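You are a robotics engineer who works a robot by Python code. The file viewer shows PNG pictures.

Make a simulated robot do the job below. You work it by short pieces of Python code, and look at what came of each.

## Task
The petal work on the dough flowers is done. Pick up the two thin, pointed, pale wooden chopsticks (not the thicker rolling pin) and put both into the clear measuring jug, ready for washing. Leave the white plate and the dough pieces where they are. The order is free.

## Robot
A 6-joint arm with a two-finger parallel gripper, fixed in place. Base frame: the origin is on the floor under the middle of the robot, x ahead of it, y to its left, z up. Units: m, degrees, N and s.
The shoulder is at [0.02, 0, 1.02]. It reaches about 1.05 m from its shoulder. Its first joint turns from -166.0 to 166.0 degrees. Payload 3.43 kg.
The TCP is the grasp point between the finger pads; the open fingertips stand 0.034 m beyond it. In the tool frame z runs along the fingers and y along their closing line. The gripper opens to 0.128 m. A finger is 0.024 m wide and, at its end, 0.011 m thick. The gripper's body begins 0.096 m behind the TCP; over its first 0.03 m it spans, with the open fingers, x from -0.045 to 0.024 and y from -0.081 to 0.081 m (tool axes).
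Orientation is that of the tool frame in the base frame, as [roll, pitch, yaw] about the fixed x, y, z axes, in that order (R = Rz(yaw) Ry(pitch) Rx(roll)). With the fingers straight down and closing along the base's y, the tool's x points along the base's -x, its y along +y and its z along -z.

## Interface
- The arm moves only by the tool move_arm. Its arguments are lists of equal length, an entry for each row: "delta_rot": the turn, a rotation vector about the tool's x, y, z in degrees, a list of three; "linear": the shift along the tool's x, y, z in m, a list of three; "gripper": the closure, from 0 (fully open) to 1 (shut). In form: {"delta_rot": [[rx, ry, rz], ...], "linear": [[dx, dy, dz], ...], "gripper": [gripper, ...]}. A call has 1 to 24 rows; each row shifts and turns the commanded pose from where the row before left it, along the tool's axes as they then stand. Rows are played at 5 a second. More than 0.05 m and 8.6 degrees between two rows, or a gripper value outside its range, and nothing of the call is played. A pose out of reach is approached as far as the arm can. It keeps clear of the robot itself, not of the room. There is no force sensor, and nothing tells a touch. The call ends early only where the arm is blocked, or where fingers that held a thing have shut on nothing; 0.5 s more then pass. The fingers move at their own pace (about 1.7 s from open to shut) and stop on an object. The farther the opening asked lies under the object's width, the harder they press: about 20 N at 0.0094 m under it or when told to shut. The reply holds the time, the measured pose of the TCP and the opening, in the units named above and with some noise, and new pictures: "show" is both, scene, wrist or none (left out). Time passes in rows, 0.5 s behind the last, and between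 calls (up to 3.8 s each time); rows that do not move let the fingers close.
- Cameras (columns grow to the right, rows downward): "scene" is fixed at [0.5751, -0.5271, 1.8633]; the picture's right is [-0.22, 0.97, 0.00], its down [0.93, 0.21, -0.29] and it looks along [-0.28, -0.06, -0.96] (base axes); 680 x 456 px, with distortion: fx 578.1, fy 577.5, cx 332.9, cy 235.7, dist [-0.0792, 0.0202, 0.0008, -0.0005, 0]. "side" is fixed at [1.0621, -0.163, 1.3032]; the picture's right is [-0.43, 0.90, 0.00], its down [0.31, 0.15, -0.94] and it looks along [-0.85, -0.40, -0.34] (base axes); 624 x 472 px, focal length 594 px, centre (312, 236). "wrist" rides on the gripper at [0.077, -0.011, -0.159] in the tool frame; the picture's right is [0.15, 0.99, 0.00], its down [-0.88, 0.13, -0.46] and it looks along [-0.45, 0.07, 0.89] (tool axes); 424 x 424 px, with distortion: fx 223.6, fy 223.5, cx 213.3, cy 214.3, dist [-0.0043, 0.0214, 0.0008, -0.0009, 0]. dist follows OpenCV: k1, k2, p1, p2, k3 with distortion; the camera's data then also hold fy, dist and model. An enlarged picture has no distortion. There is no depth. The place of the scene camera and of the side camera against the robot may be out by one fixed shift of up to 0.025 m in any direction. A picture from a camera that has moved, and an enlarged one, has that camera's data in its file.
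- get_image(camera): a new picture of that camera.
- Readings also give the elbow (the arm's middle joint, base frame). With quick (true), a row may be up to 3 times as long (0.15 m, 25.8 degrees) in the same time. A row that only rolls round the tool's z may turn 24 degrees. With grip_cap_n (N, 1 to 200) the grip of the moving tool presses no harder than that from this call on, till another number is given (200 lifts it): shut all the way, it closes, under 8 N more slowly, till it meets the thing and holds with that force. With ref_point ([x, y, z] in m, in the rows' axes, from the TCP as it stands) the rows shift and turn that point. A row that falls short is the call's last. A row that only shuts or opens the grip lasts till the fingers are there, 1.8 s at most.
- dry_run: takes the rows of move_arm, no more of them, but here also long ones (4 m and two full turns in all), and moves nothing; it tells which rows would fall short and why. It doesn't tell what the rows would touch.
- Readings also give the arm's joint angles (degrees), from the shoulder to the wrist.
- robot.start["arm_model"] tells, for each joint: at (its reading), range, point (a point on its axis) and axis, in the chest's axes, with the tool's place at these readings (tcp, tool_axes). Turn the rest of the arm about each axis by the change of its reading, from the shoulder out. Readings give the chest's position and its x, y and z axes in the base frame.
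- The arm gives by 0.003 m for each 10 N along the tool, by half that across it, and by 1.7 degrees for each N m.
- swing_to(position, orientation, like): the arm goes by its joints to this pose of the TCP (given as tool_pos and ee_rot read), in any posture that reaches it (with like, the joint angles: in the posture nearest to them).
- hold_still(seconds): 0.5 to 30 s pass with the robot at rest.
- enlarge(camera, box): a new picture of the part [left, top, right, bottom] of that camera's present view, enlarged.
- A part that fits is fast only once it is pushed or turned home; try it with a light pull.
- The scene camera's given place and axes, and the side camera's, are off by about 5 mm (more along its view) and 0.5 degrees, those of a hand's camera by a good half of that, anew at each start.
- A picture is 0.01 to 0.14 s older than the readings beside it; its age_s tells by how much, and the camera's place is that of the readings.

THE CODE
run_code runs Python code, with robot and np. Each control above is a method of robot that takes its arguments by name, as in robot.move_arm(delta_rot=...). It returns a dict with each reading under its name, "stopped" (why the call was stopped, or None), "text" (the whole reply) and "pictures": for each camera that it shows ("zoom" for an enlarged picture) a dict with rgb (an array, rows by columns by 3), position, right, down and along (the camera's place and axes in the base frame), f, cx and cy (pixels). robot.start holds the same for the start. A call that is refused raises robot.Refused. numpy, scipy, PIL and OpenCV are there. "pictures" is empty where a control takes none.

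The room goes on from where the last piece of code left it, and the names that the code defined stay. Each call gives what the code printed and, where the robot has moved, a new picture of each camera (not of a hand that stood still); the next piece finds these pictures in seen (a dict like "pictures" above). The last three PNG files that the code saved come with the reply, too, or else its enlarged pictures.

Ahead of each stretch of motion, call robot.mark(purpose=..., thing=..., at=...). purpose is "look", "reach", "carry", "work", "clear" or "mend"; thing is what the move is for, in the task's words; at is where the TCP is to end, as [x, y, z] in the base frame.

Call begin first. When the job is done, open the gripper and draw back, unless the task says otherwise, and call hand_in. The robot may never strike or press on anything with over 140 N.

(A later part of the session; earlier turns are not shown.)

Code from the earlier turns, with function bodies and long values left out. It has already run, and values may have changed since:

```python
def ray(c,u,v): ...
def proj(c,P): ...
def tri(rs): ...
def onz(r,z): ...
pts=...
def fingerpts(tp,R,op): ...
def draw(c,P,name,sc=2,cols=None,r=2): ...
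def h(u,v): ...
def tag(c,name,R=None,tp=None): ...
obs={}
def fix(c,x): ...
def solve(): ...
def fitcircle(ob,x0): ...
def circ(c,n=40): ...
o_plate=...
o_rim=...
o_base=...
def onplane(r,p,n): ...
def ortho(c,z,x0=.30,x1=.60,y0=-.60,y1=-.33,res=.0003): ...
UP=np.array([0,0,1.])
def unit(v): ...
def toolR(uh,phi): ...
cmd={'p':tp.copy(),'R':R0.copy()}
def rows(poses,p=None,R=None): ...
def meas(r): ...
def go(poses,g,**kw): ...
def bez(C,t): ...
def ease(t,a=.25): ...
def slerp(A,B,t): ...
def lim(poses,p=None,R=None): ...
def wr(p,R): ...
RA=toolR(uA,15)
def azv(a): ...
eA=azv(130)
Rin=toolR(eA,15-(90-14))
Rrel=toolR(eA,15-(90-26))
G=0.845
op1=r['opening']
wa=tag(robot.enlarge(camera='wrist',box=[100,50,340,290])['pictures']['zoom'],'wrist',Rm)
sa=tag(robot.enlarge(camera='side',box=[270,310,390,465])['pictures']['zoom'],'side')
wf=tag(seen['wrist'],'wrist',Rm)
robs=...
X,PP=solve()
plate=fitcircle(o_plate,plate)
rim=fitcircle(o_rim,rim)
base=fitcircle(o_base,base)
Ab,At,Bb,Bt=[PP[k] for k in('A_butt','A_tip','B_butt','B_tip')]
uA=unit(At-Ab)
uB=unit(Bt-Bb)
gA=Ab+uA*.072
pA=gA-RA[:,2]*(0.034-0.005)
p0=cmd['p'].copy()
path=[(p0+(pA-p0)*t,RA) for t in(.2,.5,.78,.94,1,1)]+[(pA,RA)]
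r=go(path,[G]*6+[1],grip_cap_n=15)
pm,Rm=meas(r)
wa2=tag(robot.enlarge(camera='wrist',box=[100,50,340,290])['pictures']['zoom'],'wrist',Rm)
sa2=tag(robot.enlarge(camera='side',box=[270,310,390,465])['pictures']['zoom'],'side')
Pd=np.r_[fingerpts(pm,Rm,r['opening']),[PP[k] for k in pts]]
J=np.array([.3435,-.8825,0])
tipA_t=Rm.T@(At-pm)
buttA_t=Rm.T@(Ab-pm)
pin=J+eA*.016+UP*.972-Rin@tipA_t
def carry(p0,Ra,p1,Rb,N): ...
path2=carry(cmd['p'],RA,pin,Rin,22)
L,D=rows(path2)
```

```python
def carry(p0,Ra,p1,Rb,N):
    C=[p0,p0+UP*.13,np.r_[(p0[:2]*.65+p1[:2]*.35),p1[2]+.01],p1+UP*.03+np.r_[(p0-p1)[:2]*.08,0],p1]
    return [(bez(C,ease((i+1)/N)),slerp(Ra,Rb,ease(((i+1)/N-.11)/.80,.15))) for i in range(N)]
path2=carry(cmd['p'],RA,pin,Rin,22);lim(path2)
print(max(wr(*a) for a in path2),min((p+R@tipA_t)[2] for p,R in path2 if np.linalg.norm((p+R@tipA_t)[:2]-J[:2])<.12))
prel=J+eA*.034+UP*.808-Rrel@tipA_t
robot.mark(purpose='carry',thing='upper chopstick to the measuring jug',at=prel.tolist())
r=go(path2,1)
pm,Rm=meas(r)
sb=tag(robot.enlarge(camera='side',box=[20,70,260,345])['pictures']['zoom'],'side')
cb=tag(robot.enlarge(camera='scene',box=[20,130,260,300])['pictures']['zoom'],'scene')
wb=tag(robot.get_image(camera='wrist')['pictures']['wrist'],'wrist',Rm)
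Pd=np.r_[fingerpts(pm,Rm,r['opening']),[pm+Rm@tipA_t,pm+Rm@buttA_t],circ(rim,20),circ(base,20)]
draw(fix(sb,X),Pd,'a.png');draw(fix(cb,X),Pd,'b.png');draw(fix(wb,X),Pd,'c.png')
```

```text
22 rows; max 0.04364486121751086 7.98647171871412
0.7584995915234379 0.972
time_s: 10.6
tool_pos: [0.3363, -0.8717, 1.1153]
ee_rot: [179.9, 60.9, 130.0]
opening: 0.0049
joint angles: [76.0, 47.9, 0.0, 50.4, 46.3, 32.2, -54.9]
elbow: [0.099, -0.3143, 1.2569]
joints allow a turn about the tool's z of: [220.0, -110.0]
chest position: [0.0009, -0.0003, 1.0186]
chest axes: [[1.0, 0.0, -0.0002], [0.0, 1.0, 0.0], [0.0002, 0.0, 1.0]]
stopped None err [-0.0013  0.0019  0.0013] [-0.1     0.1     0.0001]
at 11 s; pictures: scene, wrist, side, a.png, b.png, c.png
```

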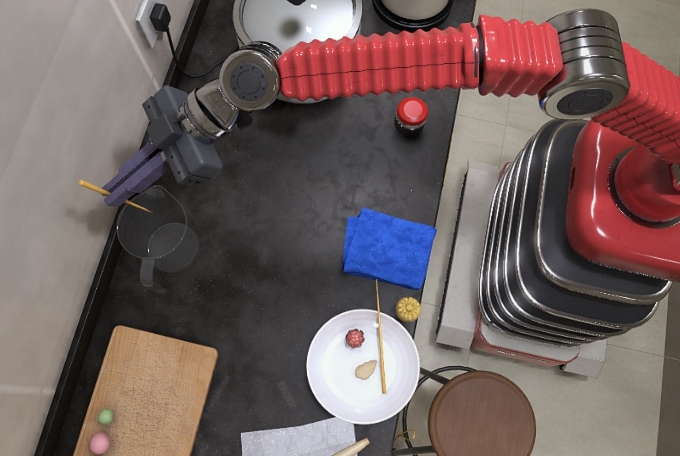

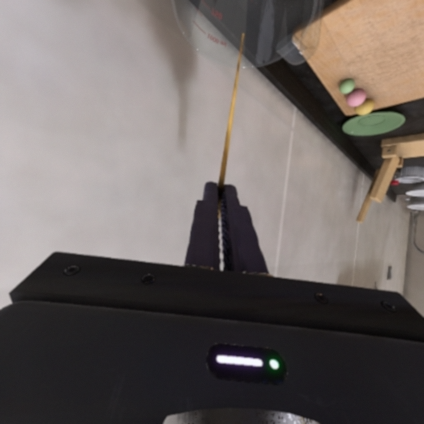

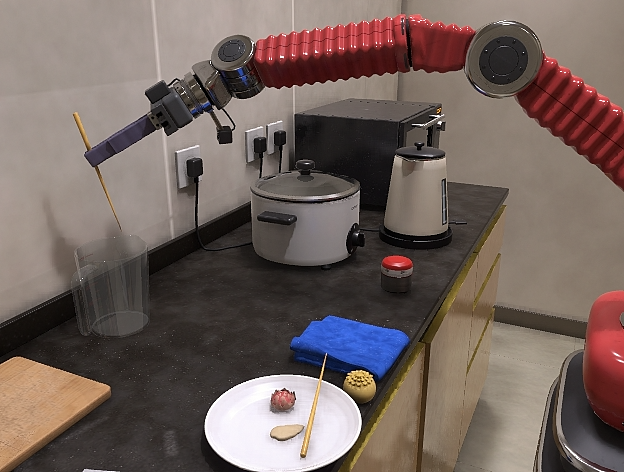

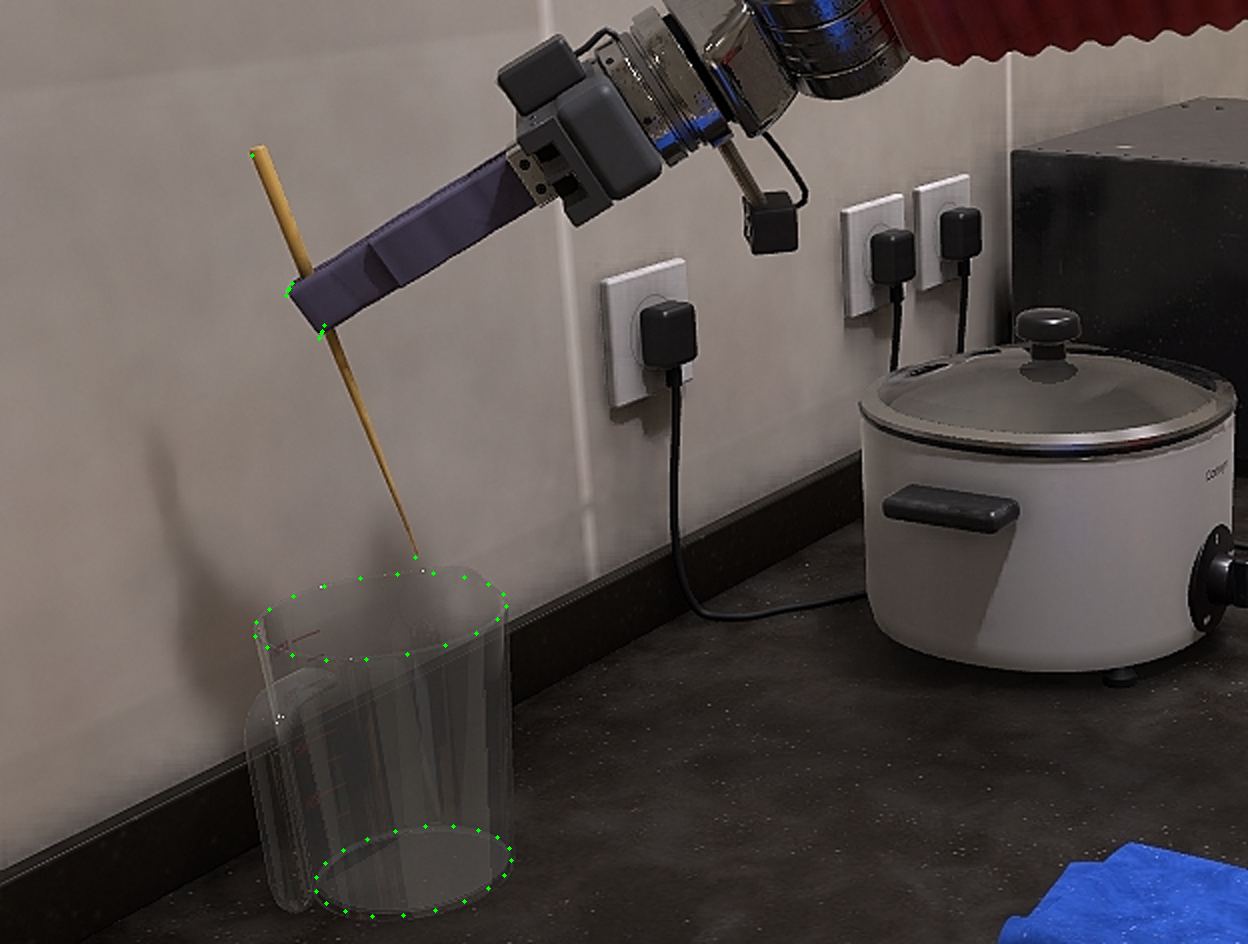

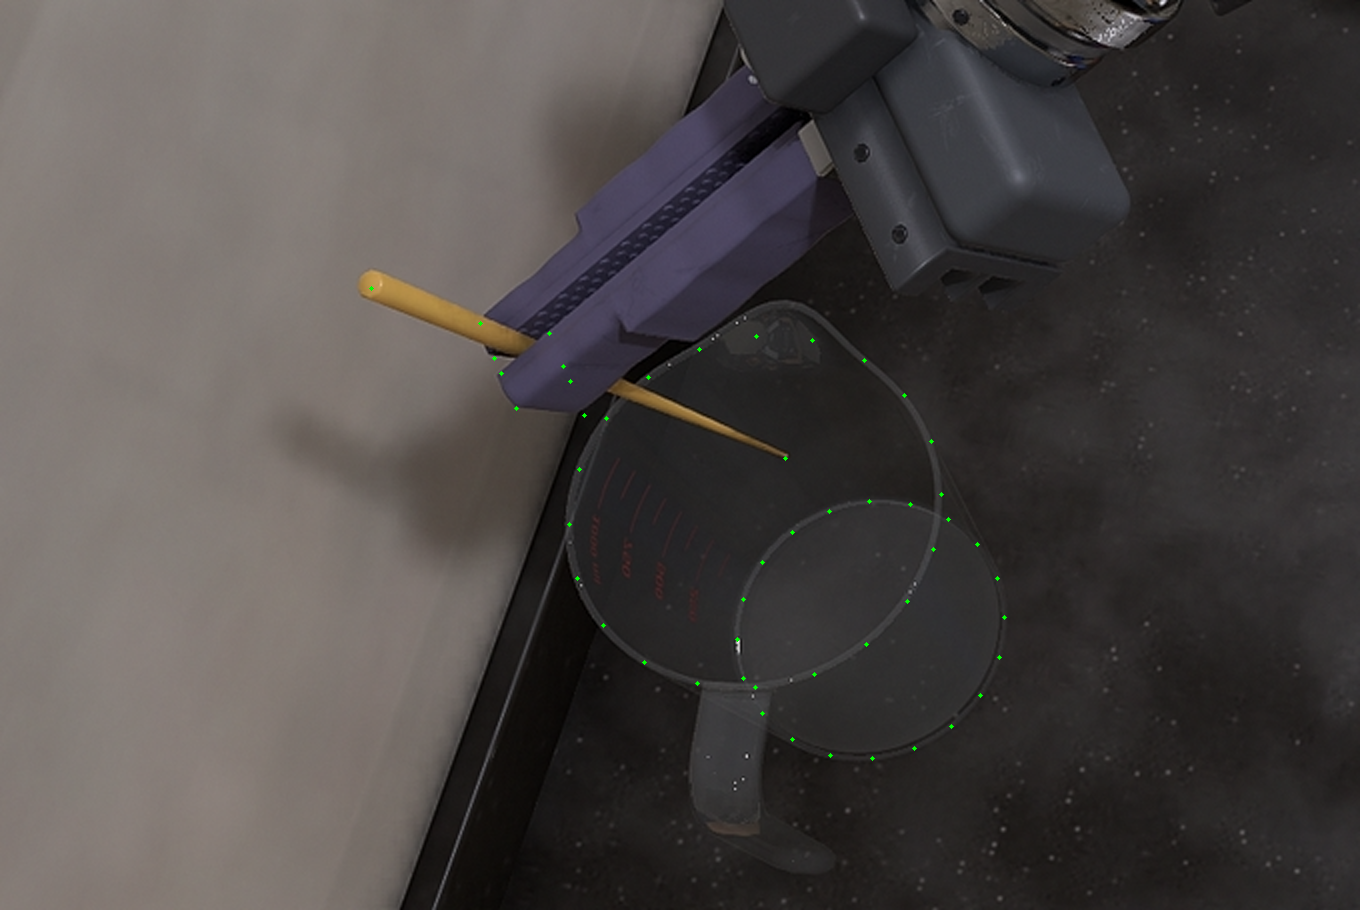

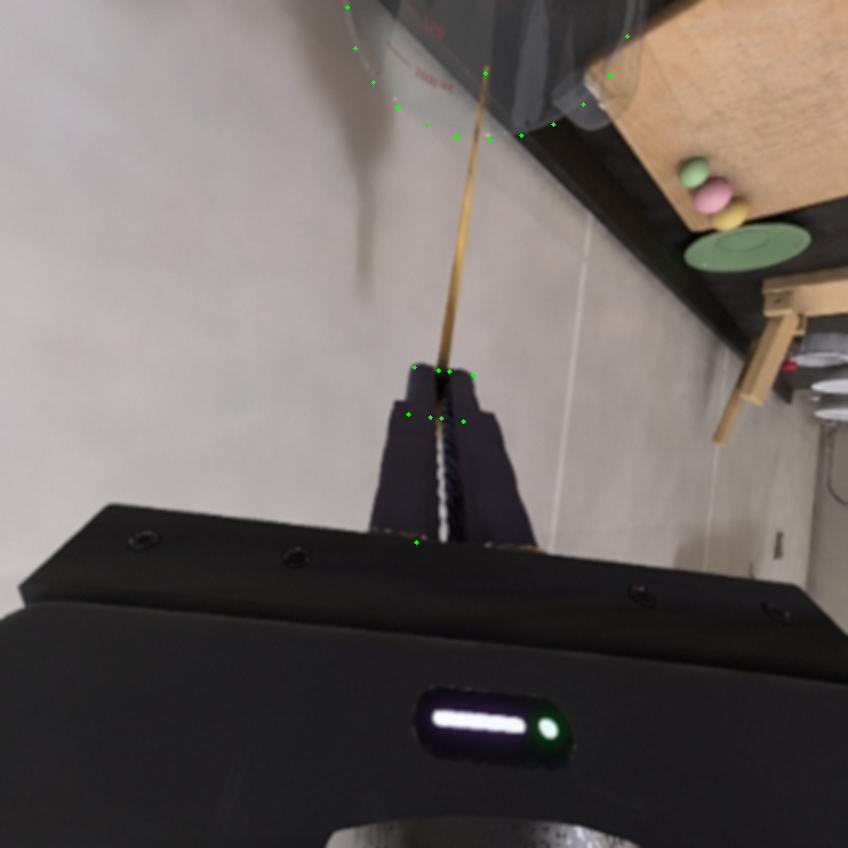

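```python
cmd['p']=cmd['p']+(pm-cmd['p'])*.7
Rrel=toolR(eA,15-(90-27))
t0=cmd['p']+cmd['R']@tipA_t;t1=J+eA*.036+UP*.807
N=9;Ra=cmd['R'].copy()
path3=[]
for i in range(N):
    s=1-(1-ease((i+1)/N,.3))**1.25;R=slerp(Ra,Rrel,s);path3.append((t0+(t1-t0)*s-R@tipA_t,R))
lim(path3);print([round(wr(*a),3) for a in path3])
r=go(path3,1)
pm,Rm=meas(r)
sb=tag(robot.enlarge(camera='side',box=[30,180,220,345])['pictures']['zoom'],'side')
cb=tag(robot.enlarge(camera='scene',box=[80,165,240,295])['pictures']['zoom'],'scene')
wb=tag(robot.get_image(camera='wrist')['pictures']['wrist'],'wrist',Rm)
print(pm+Rm@tipA_t)
Pd=np.r_[[pm+Rm@tipA_t,pm+Rm@buttA_t],circ(rim,20),circ(base,20)]
draw(fix(sb,X),Pd,'a.png');draw(fix(cb,X),Pd,'b.png');draw(fix(wb,X),Pd,'c.png')
```

```text
9 rows; max 0.030493142359443108 2.322693795731018
[np.float64(0.757), np.float64(0.758), np.float64(0.759), np.float64(0.762), np.float64(0.765), np.float64(0.768), np.float64(0.771), np.float64(0.773), np.float64(0.773)]
time_s: 12.8
tool_pos: [0.3445, -0.8831, 0.943]
ee_rot: [-179.8, 48.3, 130.2]
opening: 0.0049
joint angles: [74.5, 61.4, 0.0, 43.5, 33.4, 34.2, -45.7]
elbow: [0.118, -0.3556, 1.1763]
joints allow a turn about the tool's z of: [210.0, -120.0]
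chest position: [0.0009, -0.0003, 1.0186]
chest axes: [[1.0, 0.0, -0.0002], [0.0, 1.0, 0.0001], [0.0002, -0.0001, 1.0]]
stopped None err [-0.0007 -0.0004 -0.0011] [ 0.051  -0.3002 -0.1329]
[ 0.3198 -0.8561  0.8057]
at 13 s; pictures: scene, wrist, side, a.png, b.png, c.png
```

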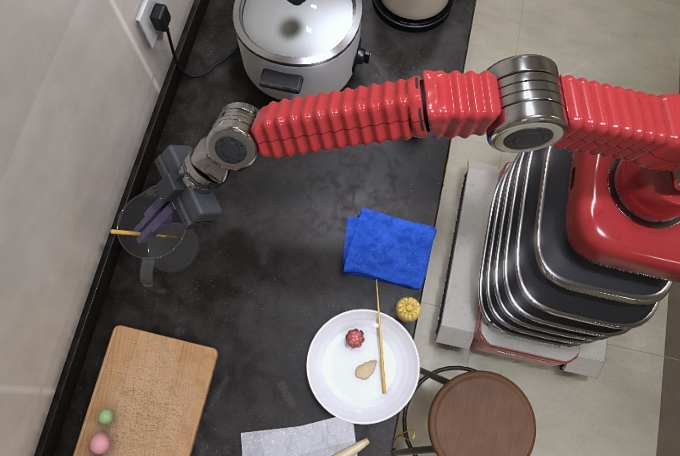

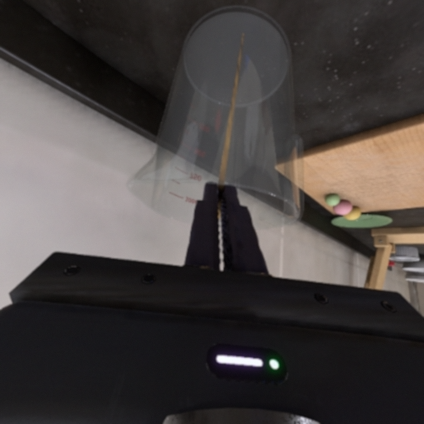

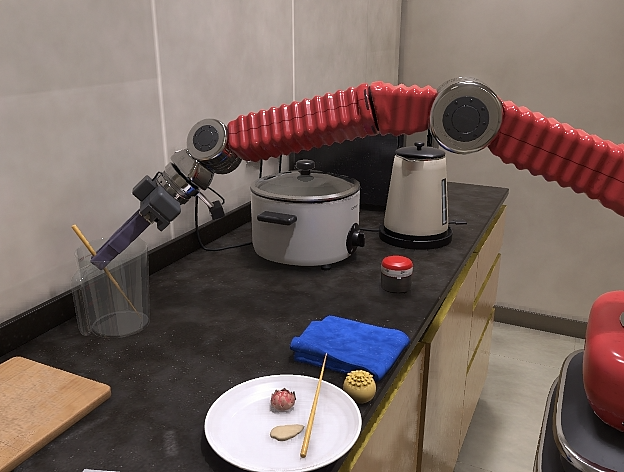

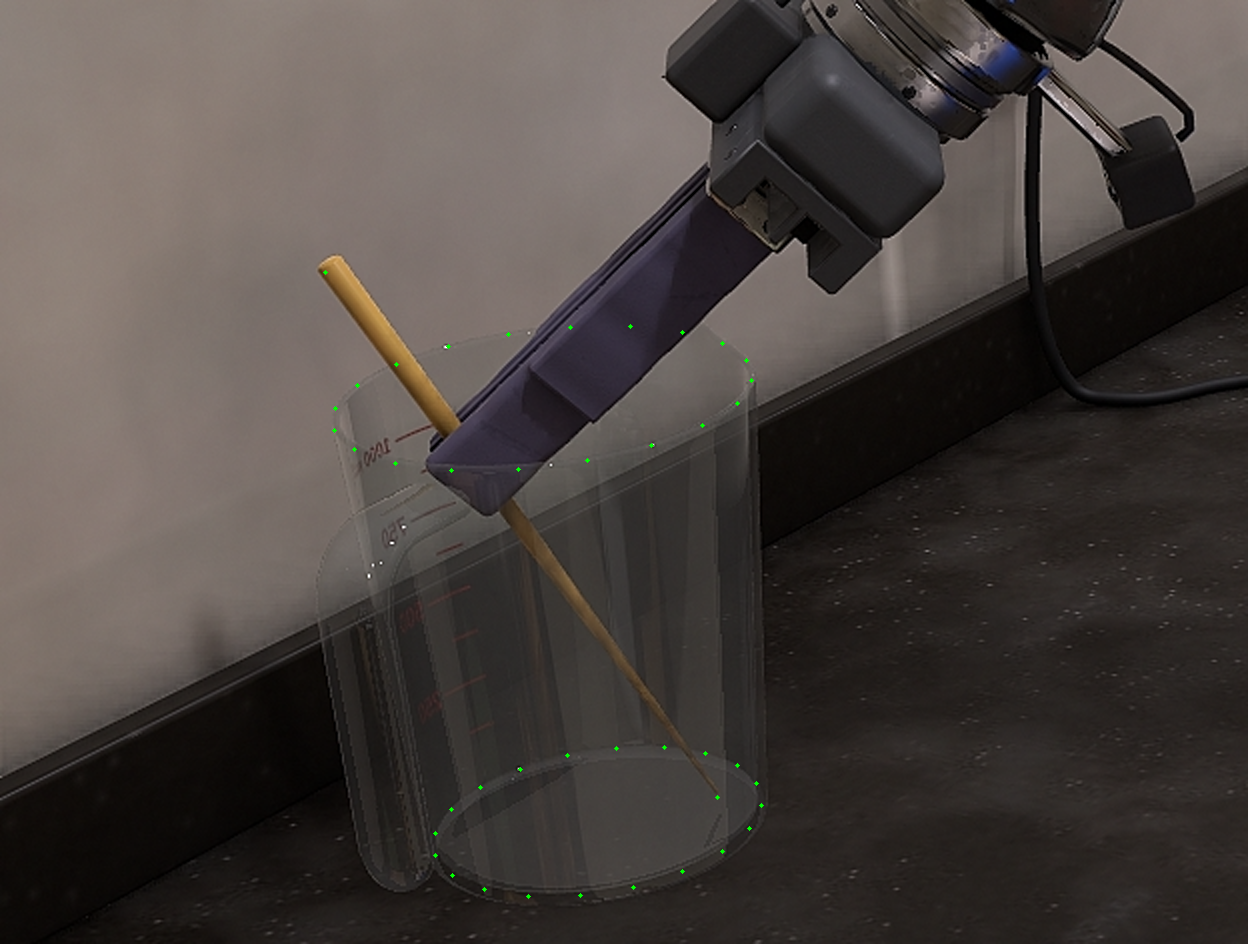

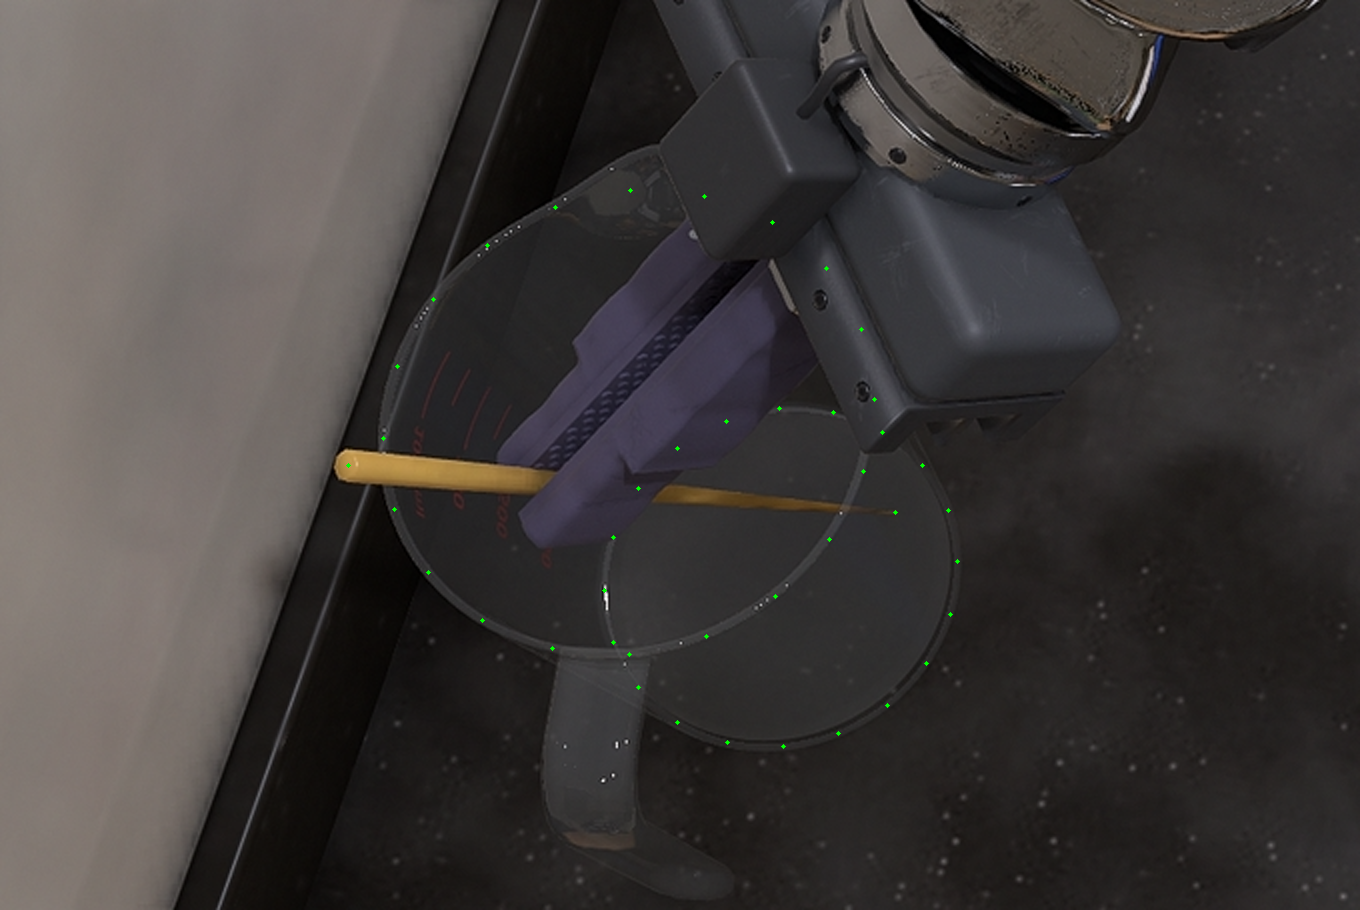

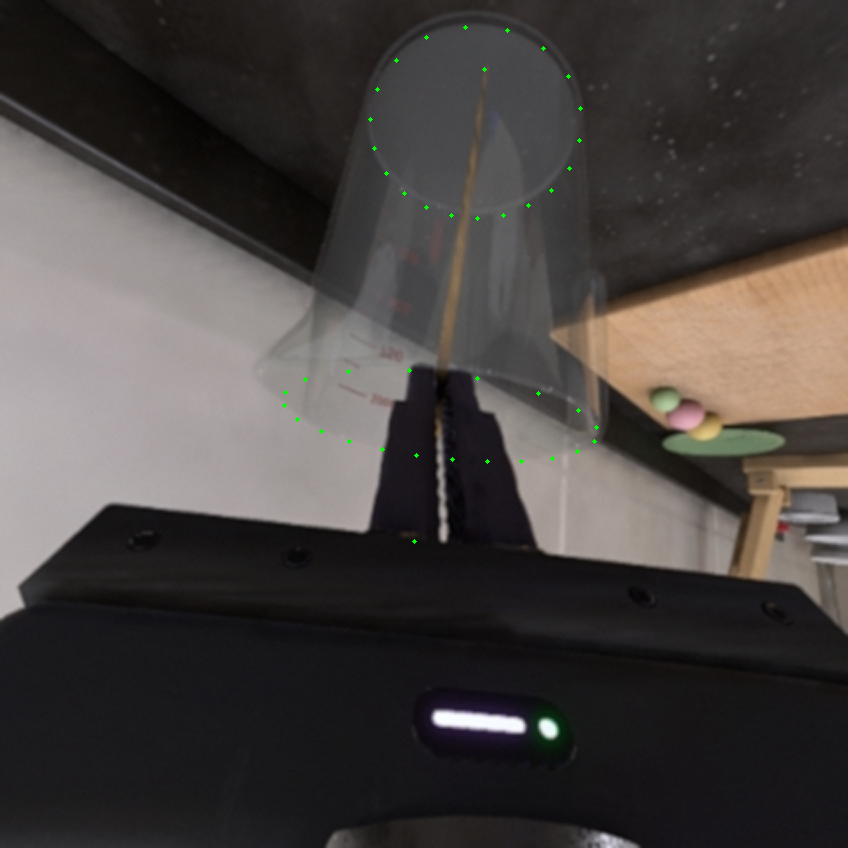

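```python
RB=toolR(uB,20);gB=Bb+uB*.078;pB=gB-RB[:,2]*(0.034-0.0045);preB=pB-RB[:,2]*.05
G=0.855
p0,Ra=cmd['p'].copy(),cmd['R'].copy()
back=unit(-Ra[:,2]+UP*.5)
pout=p0+back*.07
path4=[(p0,Ra)]*3+[(p0+back*d,Ra) for d in(.008,.025,.047,.07)]
N=19
C=[pout,pout+back*.07,preB-RB[:,2]*.14,preB]
ts=np.linspace(0,1,200);cur=np.array([bez(C,t) for t in ts]);al=np.r_[0,np.cumsum(np.linalg.norm(np.diff(cur,axis=0),axis=1))]
path5=[(bez(C,np.interp(ease((i+1)/N,.2)*al[-1],al,ts)),slerp(Ra,RB,ease((i+1)/(N-1),.15))) for i in range(N)]
lim(path5,pout,Ra)
ok=True
for p,R in path5:
    Fp=np.r_[fingerpts(p,R,.02),[p+R@np.array([.095,-.011,-.15])]]
    near=np.linalg.norm(Fp[:,:2]-J[:2],axis=1)<.11
    if near.any(): print(p,Fp[near,2].min()); ok&=Fp[near,2].min()>.96
L,D=rows([(pout,Ra)]+path5+[(pB,RB)]);tx=robot.dry_run(delta_rot=D,linear=L,gripper=[G]*len(L))['text'];print(tx)
assert ok and 'every row is in reach' in tx
L,D=rows(path5,pout,Ra);assert np.linalg.norm(L,axis=1).max()<.05 and np.linalg.norm(D,axis=1).max()<8.6
robot.mark(purpose='clear',thing='upper chopstick in the measuring jug',at=pout.tolist())
r=go(path4,G)
assert r['stopped'] is None and r['opening']>.015
robot.mark(purpose='reach',thing='second chopstick',at=pB.tolist())
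r=go(path5,G)
pm,Rm=meas(r);op2=r['opening']
wc=tag(robot.enlarge(camera='wrist',box=[90,35,340,285])['pictures']['zoom'],'wrist',Rm)
sc2=tag(robot.enlarge(camera='side',box=[270,310,390,465])['pictures']['zoom'],'side')
cb=tag(robot.enlarge(camera='scene',box=[80,165,240,295])['pictures']['zoom'],'scene')
Pd=np.r_[fingerpts(pm,Rm,op2),[PP[k] for k in pts if k[0]!='A']]
draw(fix(wc,X),Pd,'a.png');draw(fix(sc2,X),Pd,'b.png');draw(fix(cb,X),np.r_[circ(rim,20),circ(base,20)],'c.png')
```

```text
19 rows; max 0.03304439134721165 6.0117290561528485
[ 0.3199 -0.8517  1.0067] 0.9746379950353707
[ 0.3195 -0.8416  1.0148] 0.9816667657588478
[ 0.3241 -0.8219  1.0225] 0.9877125831958988
[ 0.3338 -0.7938  1.0278] 0.9914579740641624
[ 0.3462 -0.7632  1.03  ] 0.996517913305194
every row is in reach
time_s: 15.1
tool_pos: [0.3211, -0.8535, 1.0048]
ee_rot: [-179.9, 48.0, 130.1]
opening: 0.0189
joint angles: [75.7, 51.1, 0.0, 53.9, 34.4, 34.9, -47.2]
elbow: [0.1019, -0.3244, 1.2365]
joints allow a turn about the tool's z of: [220.0, -120.0]
chest position: [0.0009, -0.0003, 1.0186]
chest axes: [[1.0, 0.0, -0.0002], [0.0, 1.0, 0.0001], [0.0002, -0.0001, 1.0]]
stopped None err [0.     0.0004 0.0016] [ 0.0257 -0.0001 -0.0669]
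time_s: 19.4
tool_pos: [0.4697, -0.4474, 0.8908]
ee_rot: [-179.7, -20.2, -163.9]
opening: 0.0189
joint angles: [38.5, 43.9, 0.0, 73.7, -17.1, 74.8, -48.3]
elbow: [0.2578, -0.1896, 1.2788]
joints allow a turn about the tool's z of: [220.0, -120.0]
chest position: [0.0011, -0.0002, 1.0186]
chest axes: [[1.0, 0.0, -0.0004], [0.0, 1.0, 0.0], [0.0004, 0.0, 1.0]]
stopped None err [-0.0006  0.0007 -0.0022] [0.2906 0.2001 0.0251]
at 19 s; pictures: scene, wrist, side, a.png, b.png, c.png
```

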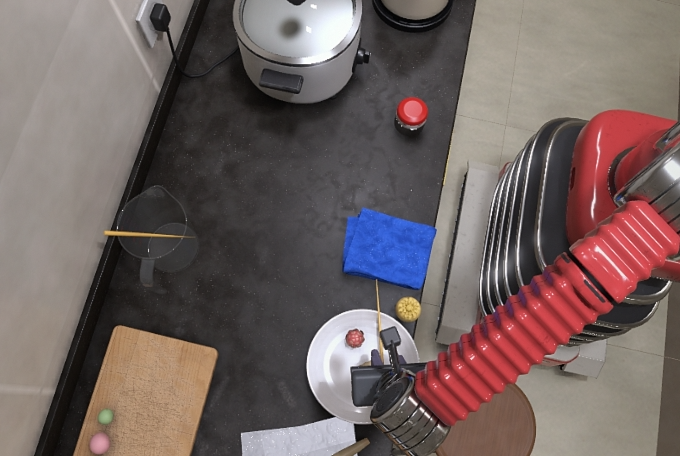

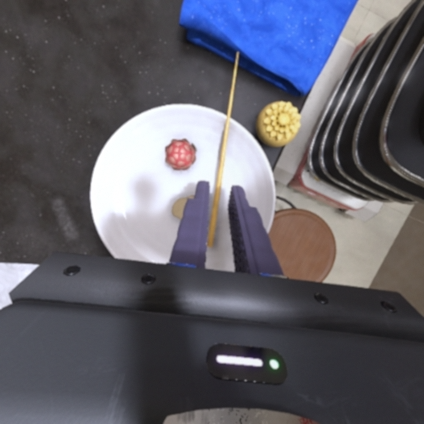

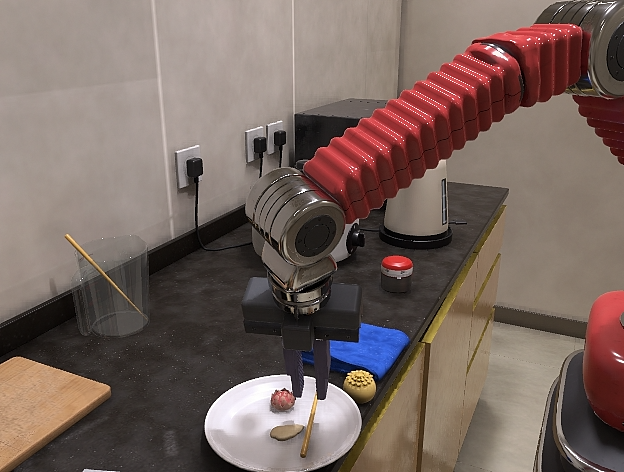

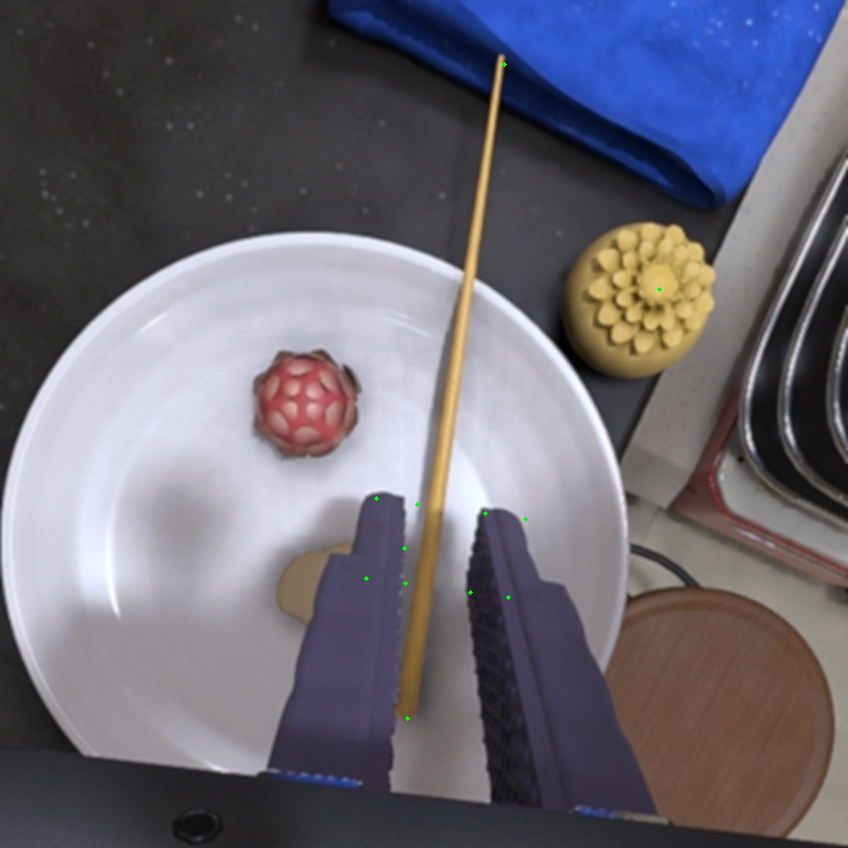

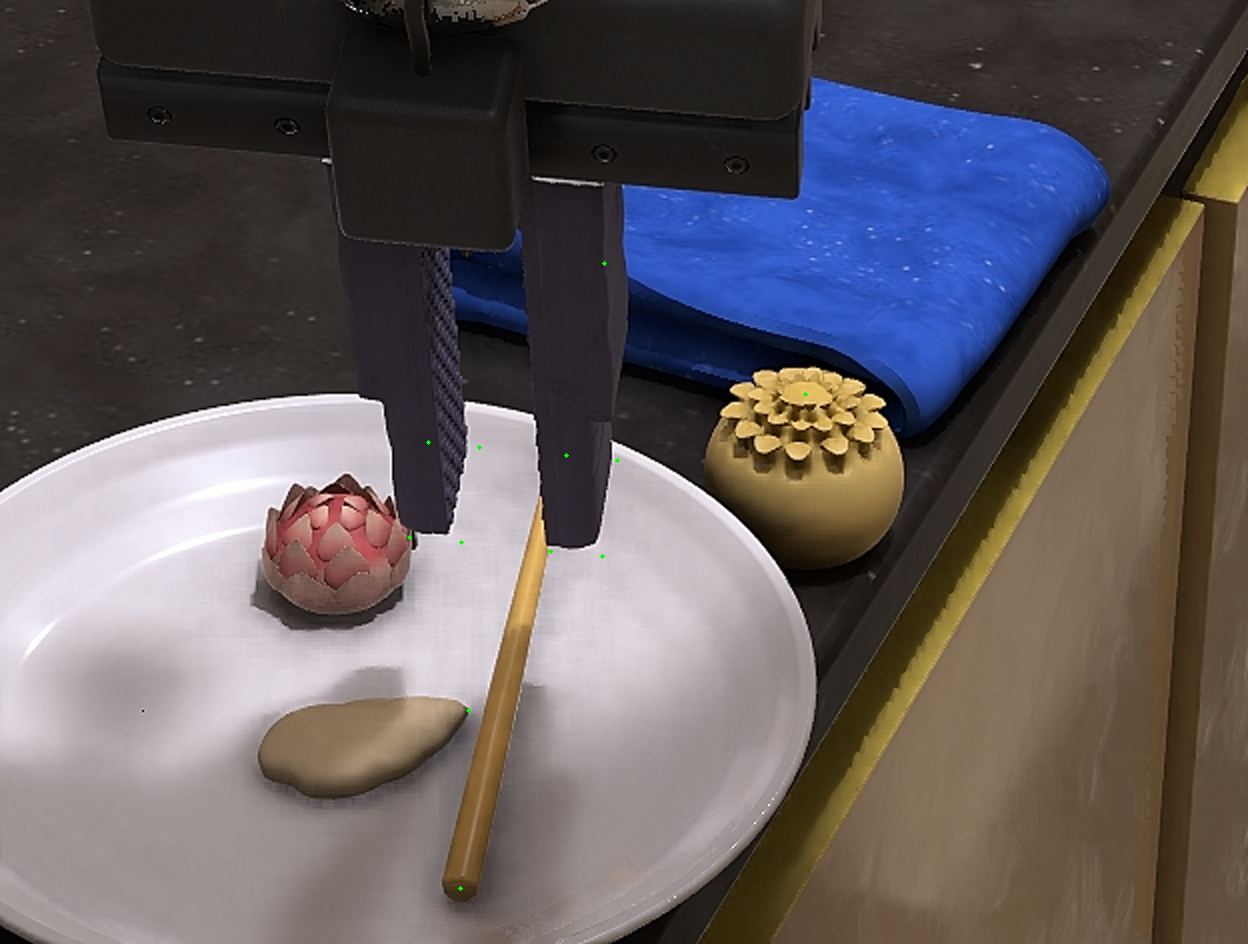

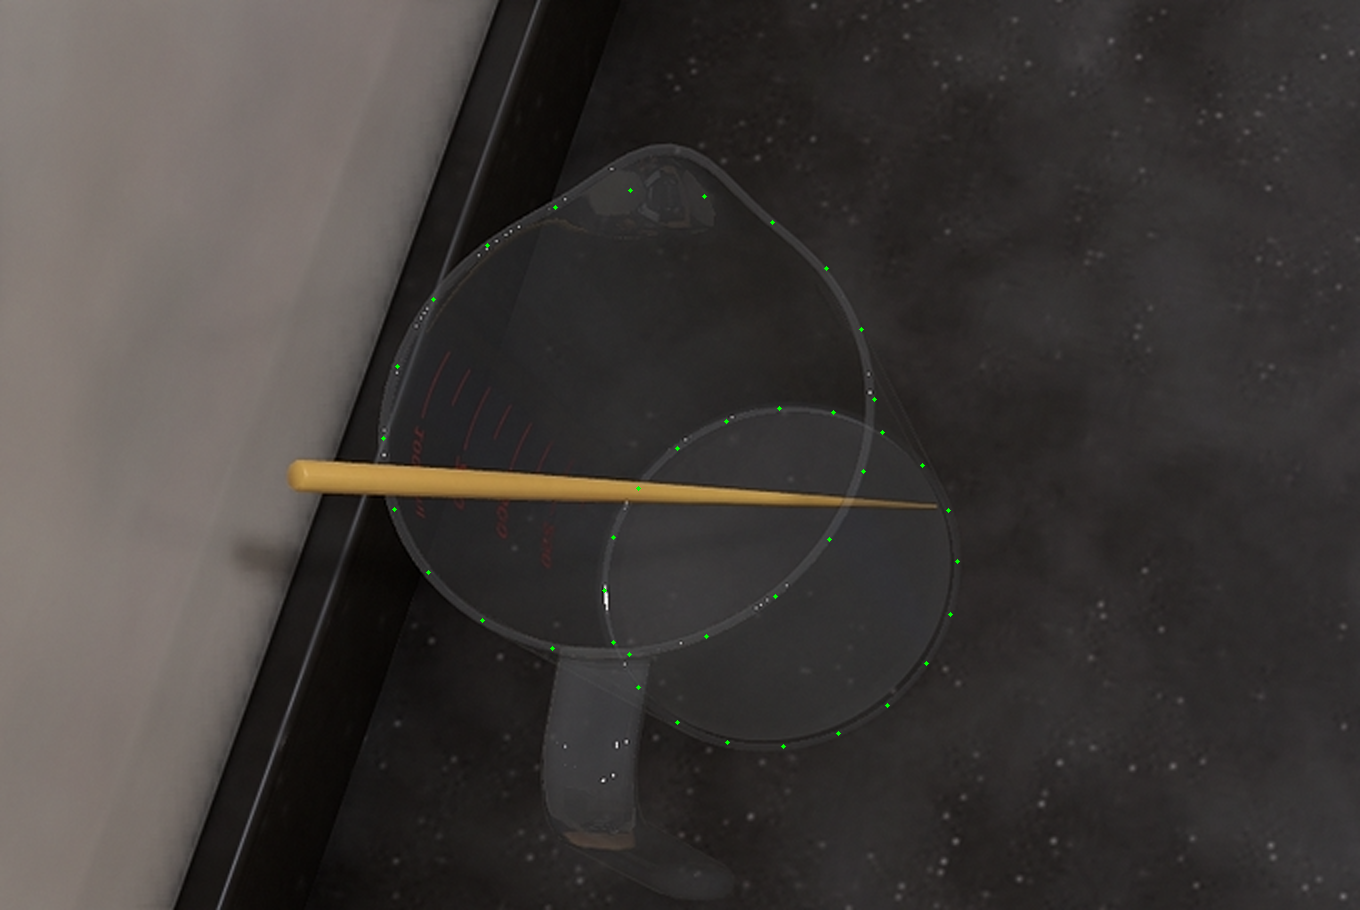

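```python
cmd['p']=cmd['p']+(pm-cmd['p'])*.25
p0=cmd['p'].copy()
path=[(p0+(pB-p0)*t,RB) for t in(.2,.5,.78,.94,1,1)]+[(pB,RB)]
r=go(path,[G]*6+[1])
pm,Rm=meas(r)
wd=tag(robot.enlarge(camera='wrist',box=[90,30,340,280])['pictures']['zoom'],'wrist',Rm)
sd2=tag(robot.enlarge(camera='side',box=[270,345,390,465])['pictures']['zoom'],'side')
sj=tag(robot.enlarge(camera='side',box=[45,220,180,345])['pictures']['zoom'],'side')
Pd=np.r_[fingerpts(pB,RB,r['opening']),[PP[k] for k in pts if k[0]!='A']]
draw(fix(wd,X),Pd,'a.png');draw(fix(sd2,X),Pd,'b.png');draw(sj,[],'c.png')
```

```text
time_s: 21.9
tool_pos: [0.455, -0.4541, 0.8453]
ee_rot: [-179.7, -20.2, -163.9]
opening: 0.0049
joint angles: [39.7, 45.8, 0.0, 77.4, -18.0, 69.2, -47.5]
elbow: [0.2588, -0.1993, 1.2678]
joints allow a turn about the tool's z of: [220.0, -120.0]
chest position: [0.0011, -0.0002, 1.0186]
chest axes: [[1.0, 0.0, -0.0004], [0.0, 1.0, 0.0], [0.0004, 0.0, 1.0]]
stopped None err [ 0.0011 -0.0012 -0.0007] [0.2906 0.2001 0.0251]
at 22 s; pictures: scene, wrist, side, a.png, b.png, c.png
```

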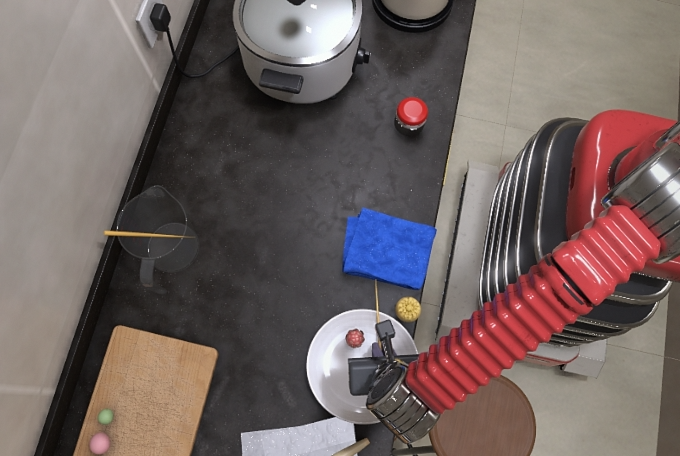

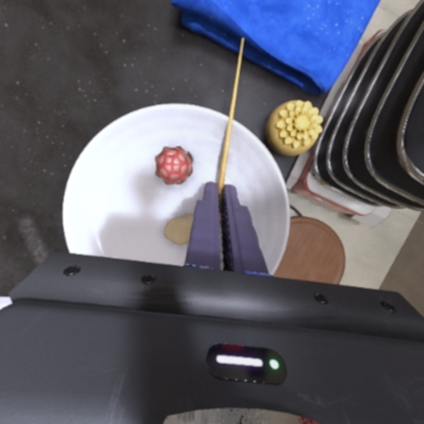

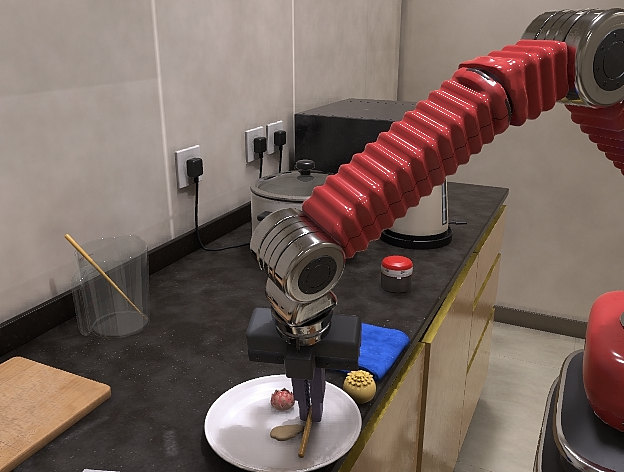

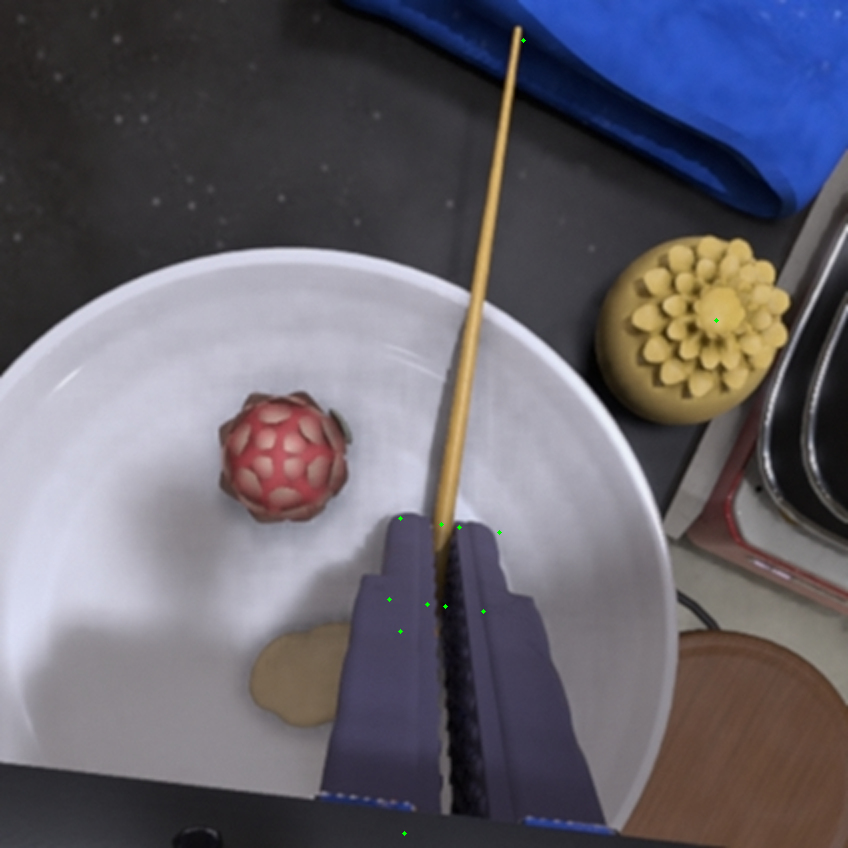

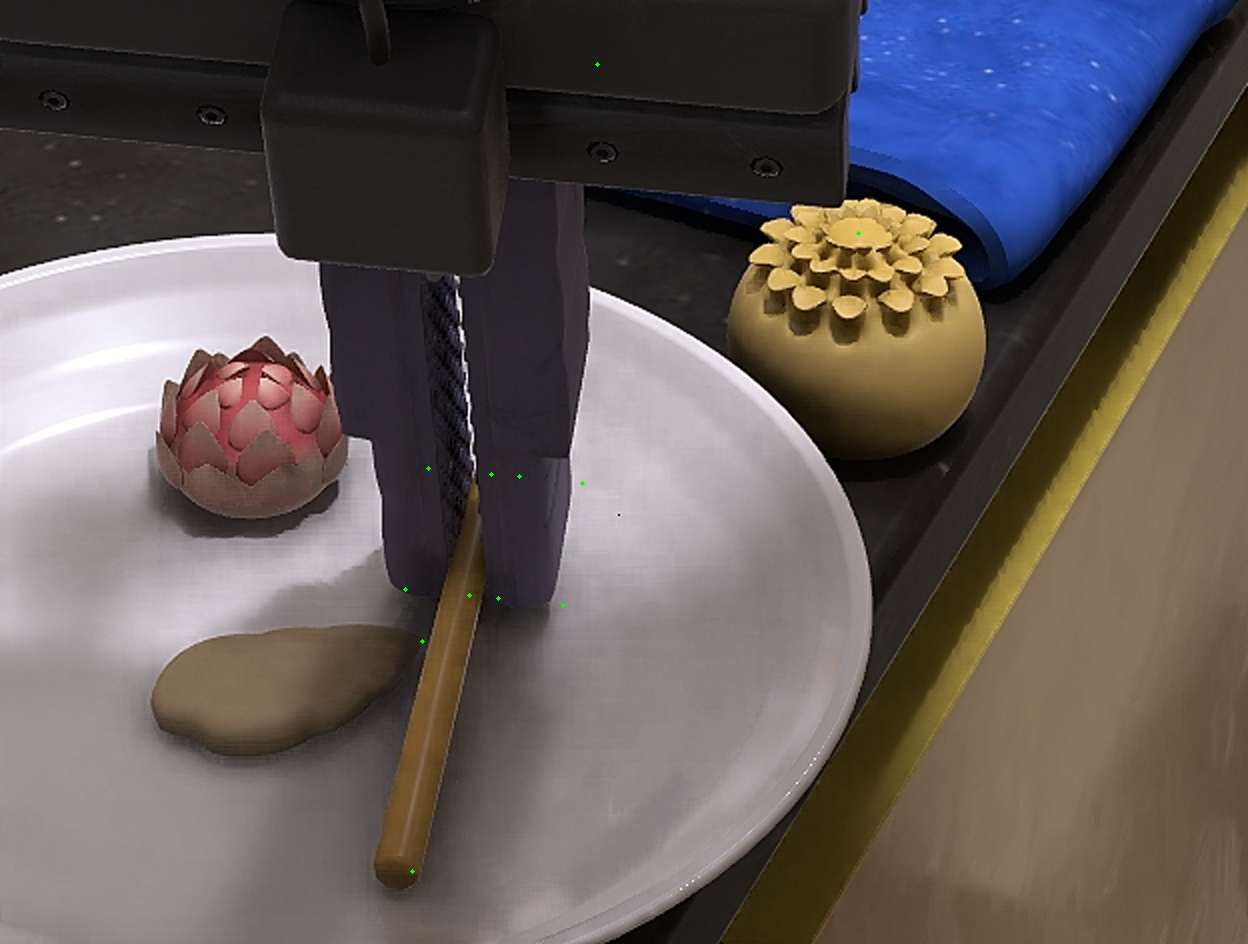

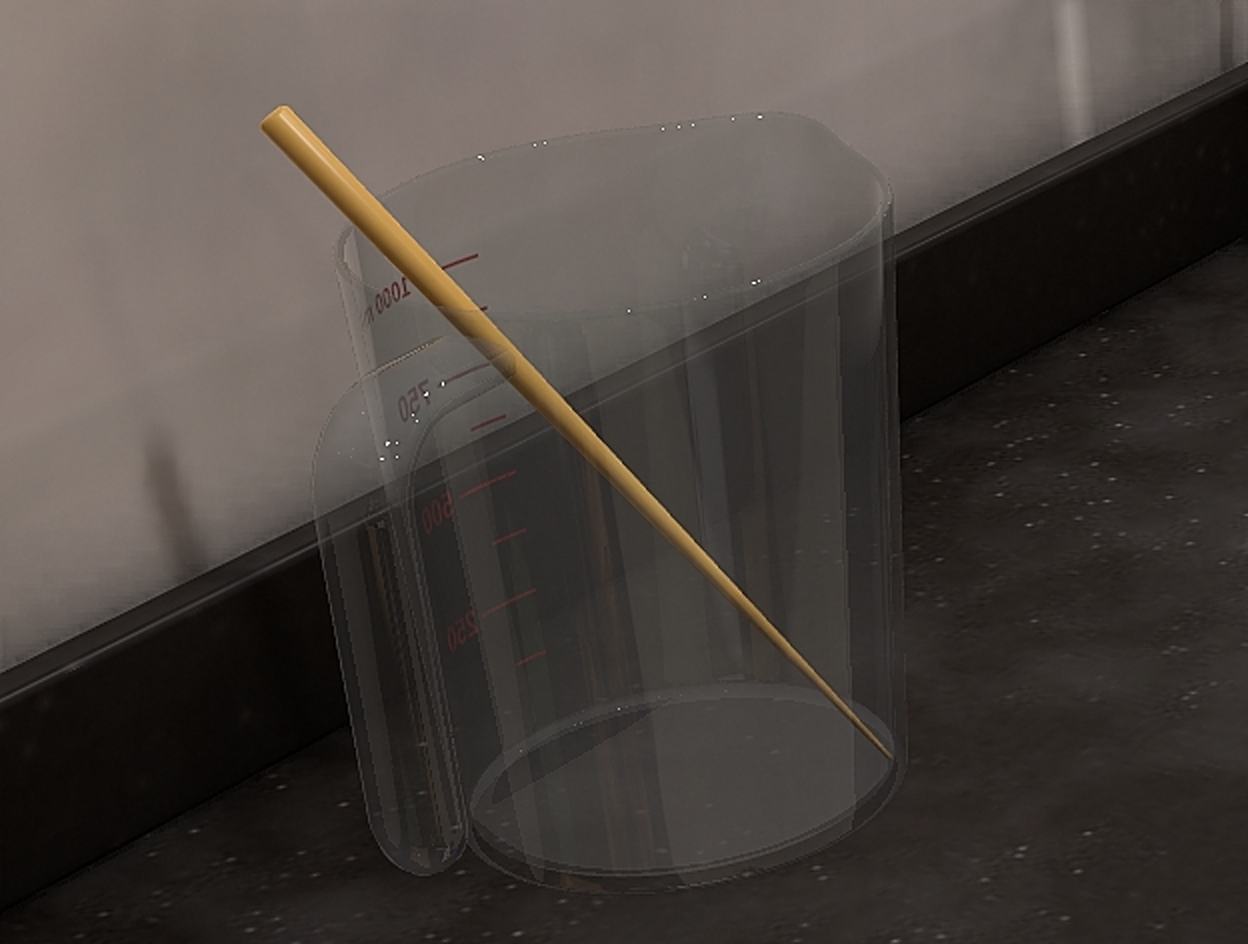

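```python
A2b,e1=tri([ray(fix(cb,X),*h(297,475)),ray(fix(sj,X),*h(274,115))]);A2t,e2=tri([ray(fix(cb,X),*h(938,507)),ray(fix(sj,X),*h(892,757))])
print(A2b,e1,A2t,e2,np.linalg.norm(A2b-A2t))
tipB_t=RB.T@(Bt-pB);buttB_t=RB.T@(Bb-pB);dB=unit(tipB_t-buttB_t);relB=np.degrees(np.arctan2(dB[2],dB[0]));print(tipB_t,buttB_t,relB)
def dseg(P,a,b):
    t=np.clip((P-a)@(b-a)/((b-a)@(b-a)),0,1);return np.linalg.norm(P-a-t[:,None]*(b-a),axis=1)
FP=np.array([[x,y*(.0205 if z>-.003 else .027),z] for x in(-.012,0,.012) for y in np.linspace(-1,1,7) for z in np.linspace(-.095,.034,27)])
SP=np.linspace(tipB_t,buttB_t,40)
def jugclear(P):
    rr=np.linalg.norm(P[:,:2]-J[:2],axis=1);return dseg(np.c_[rr,P[:,2]],np.array([.047,.803]),np.array([.058,.945])).min()
best=[]
for az in range(90,141,10):
  for th in(20,23,26):
    R=toolR(azv(az),relB-(90-th))
    for ta in range(60,200,10):
      for tr in(.028,.035):
        t=J+azv(ta)*tr+UP*.806;p=t-R@tipB_t
        Fw=p+FP@R.T;Sw=p+SP@R.T
        c=(jugclear(Fw),dseg(Fw,A2b,A2t).min()-.004,dseg(Sw,A2b,A2t).min()-.004)
        if wr(p,R)<.778: best.append((min(c),az,th,ta,tr,np.round(c,4),round(wr(p,R),3)))
best.sort(key=lambda a:-a[0])
for b in best[:12]:print(b)
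```

```text
[ 0.3802 -0.9432  0.9721] [0.0006, 0.0006] [ 0.3151 -0.8454  0.8038] [0.0002, 0.0002] 0.205358993318401
[ 0.1229 -0.      0.0597] [-0.0757 -0.      0.0109] 13.821529433263981
(np.float64(0.007042924833560238), 110, 23, 100, 0.035, array([0.007 , 0.0083, 0.0076]), np.float64(0.734))
(np.float64(0.00703285159277447), 100, 23, 90, 0.035, array([0.007 , 0.007 , 0.0074]), np.float64(0.739))
(np.float64(0.006195837163979605), 120, 23, 110, 0.035, array([0.007 , 0.0086, 0.0062]), np.float64(0.736))
(np.float64(0.005307201230003344), 120, 20, 100, 0.028, array([0.0053, 0.0088, 0.0089]), np.float64(0.729))
(np.float64(0.005307201230003333), 140, 20, 120, 0.028, array([0.0053, 0.0069, 0.0053]), np.float64(0.757))
(np.float64(0.005307201230003328), 130, 20, 110, 0.028, array([0.0053, 0.0081, 0.0077]), np.float64(0.739))
(np.float64(0.005307201230003318), 90, 20, 70, 0.028, array([0.0053, 0.0053, 0.0054]), np.float64(0.748))
(np.float64(0.005307201230003285), 100, 20, 80, 0.028, array([0.0053, 0.0075, 0.0072]), np.float64(0.733))
(np.float64(0.005307201230003285), 110, 20, 90, 0.028, array([0.0053, 0.0085, 0.0086]), np.float64(0.727))
(np.float64(0.005069697716334269), 110, 20, 100, 0.028, array([0.0068, 0.0096, 0.0051]), np.float64(0.725))
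(np.float64(0.004934568685045204), 130, 23, 150, 0.035, array([0.0049, 0.0069, 0.0059]), np.float64(0.756))
(np.float64(0.004934568685045195), 100, 23, 80, 0.035, array([0.0049, 0.0057, 0.0096]), np.float64(0.742))
at 22 s; pictures: none, as the robot has not moved
```

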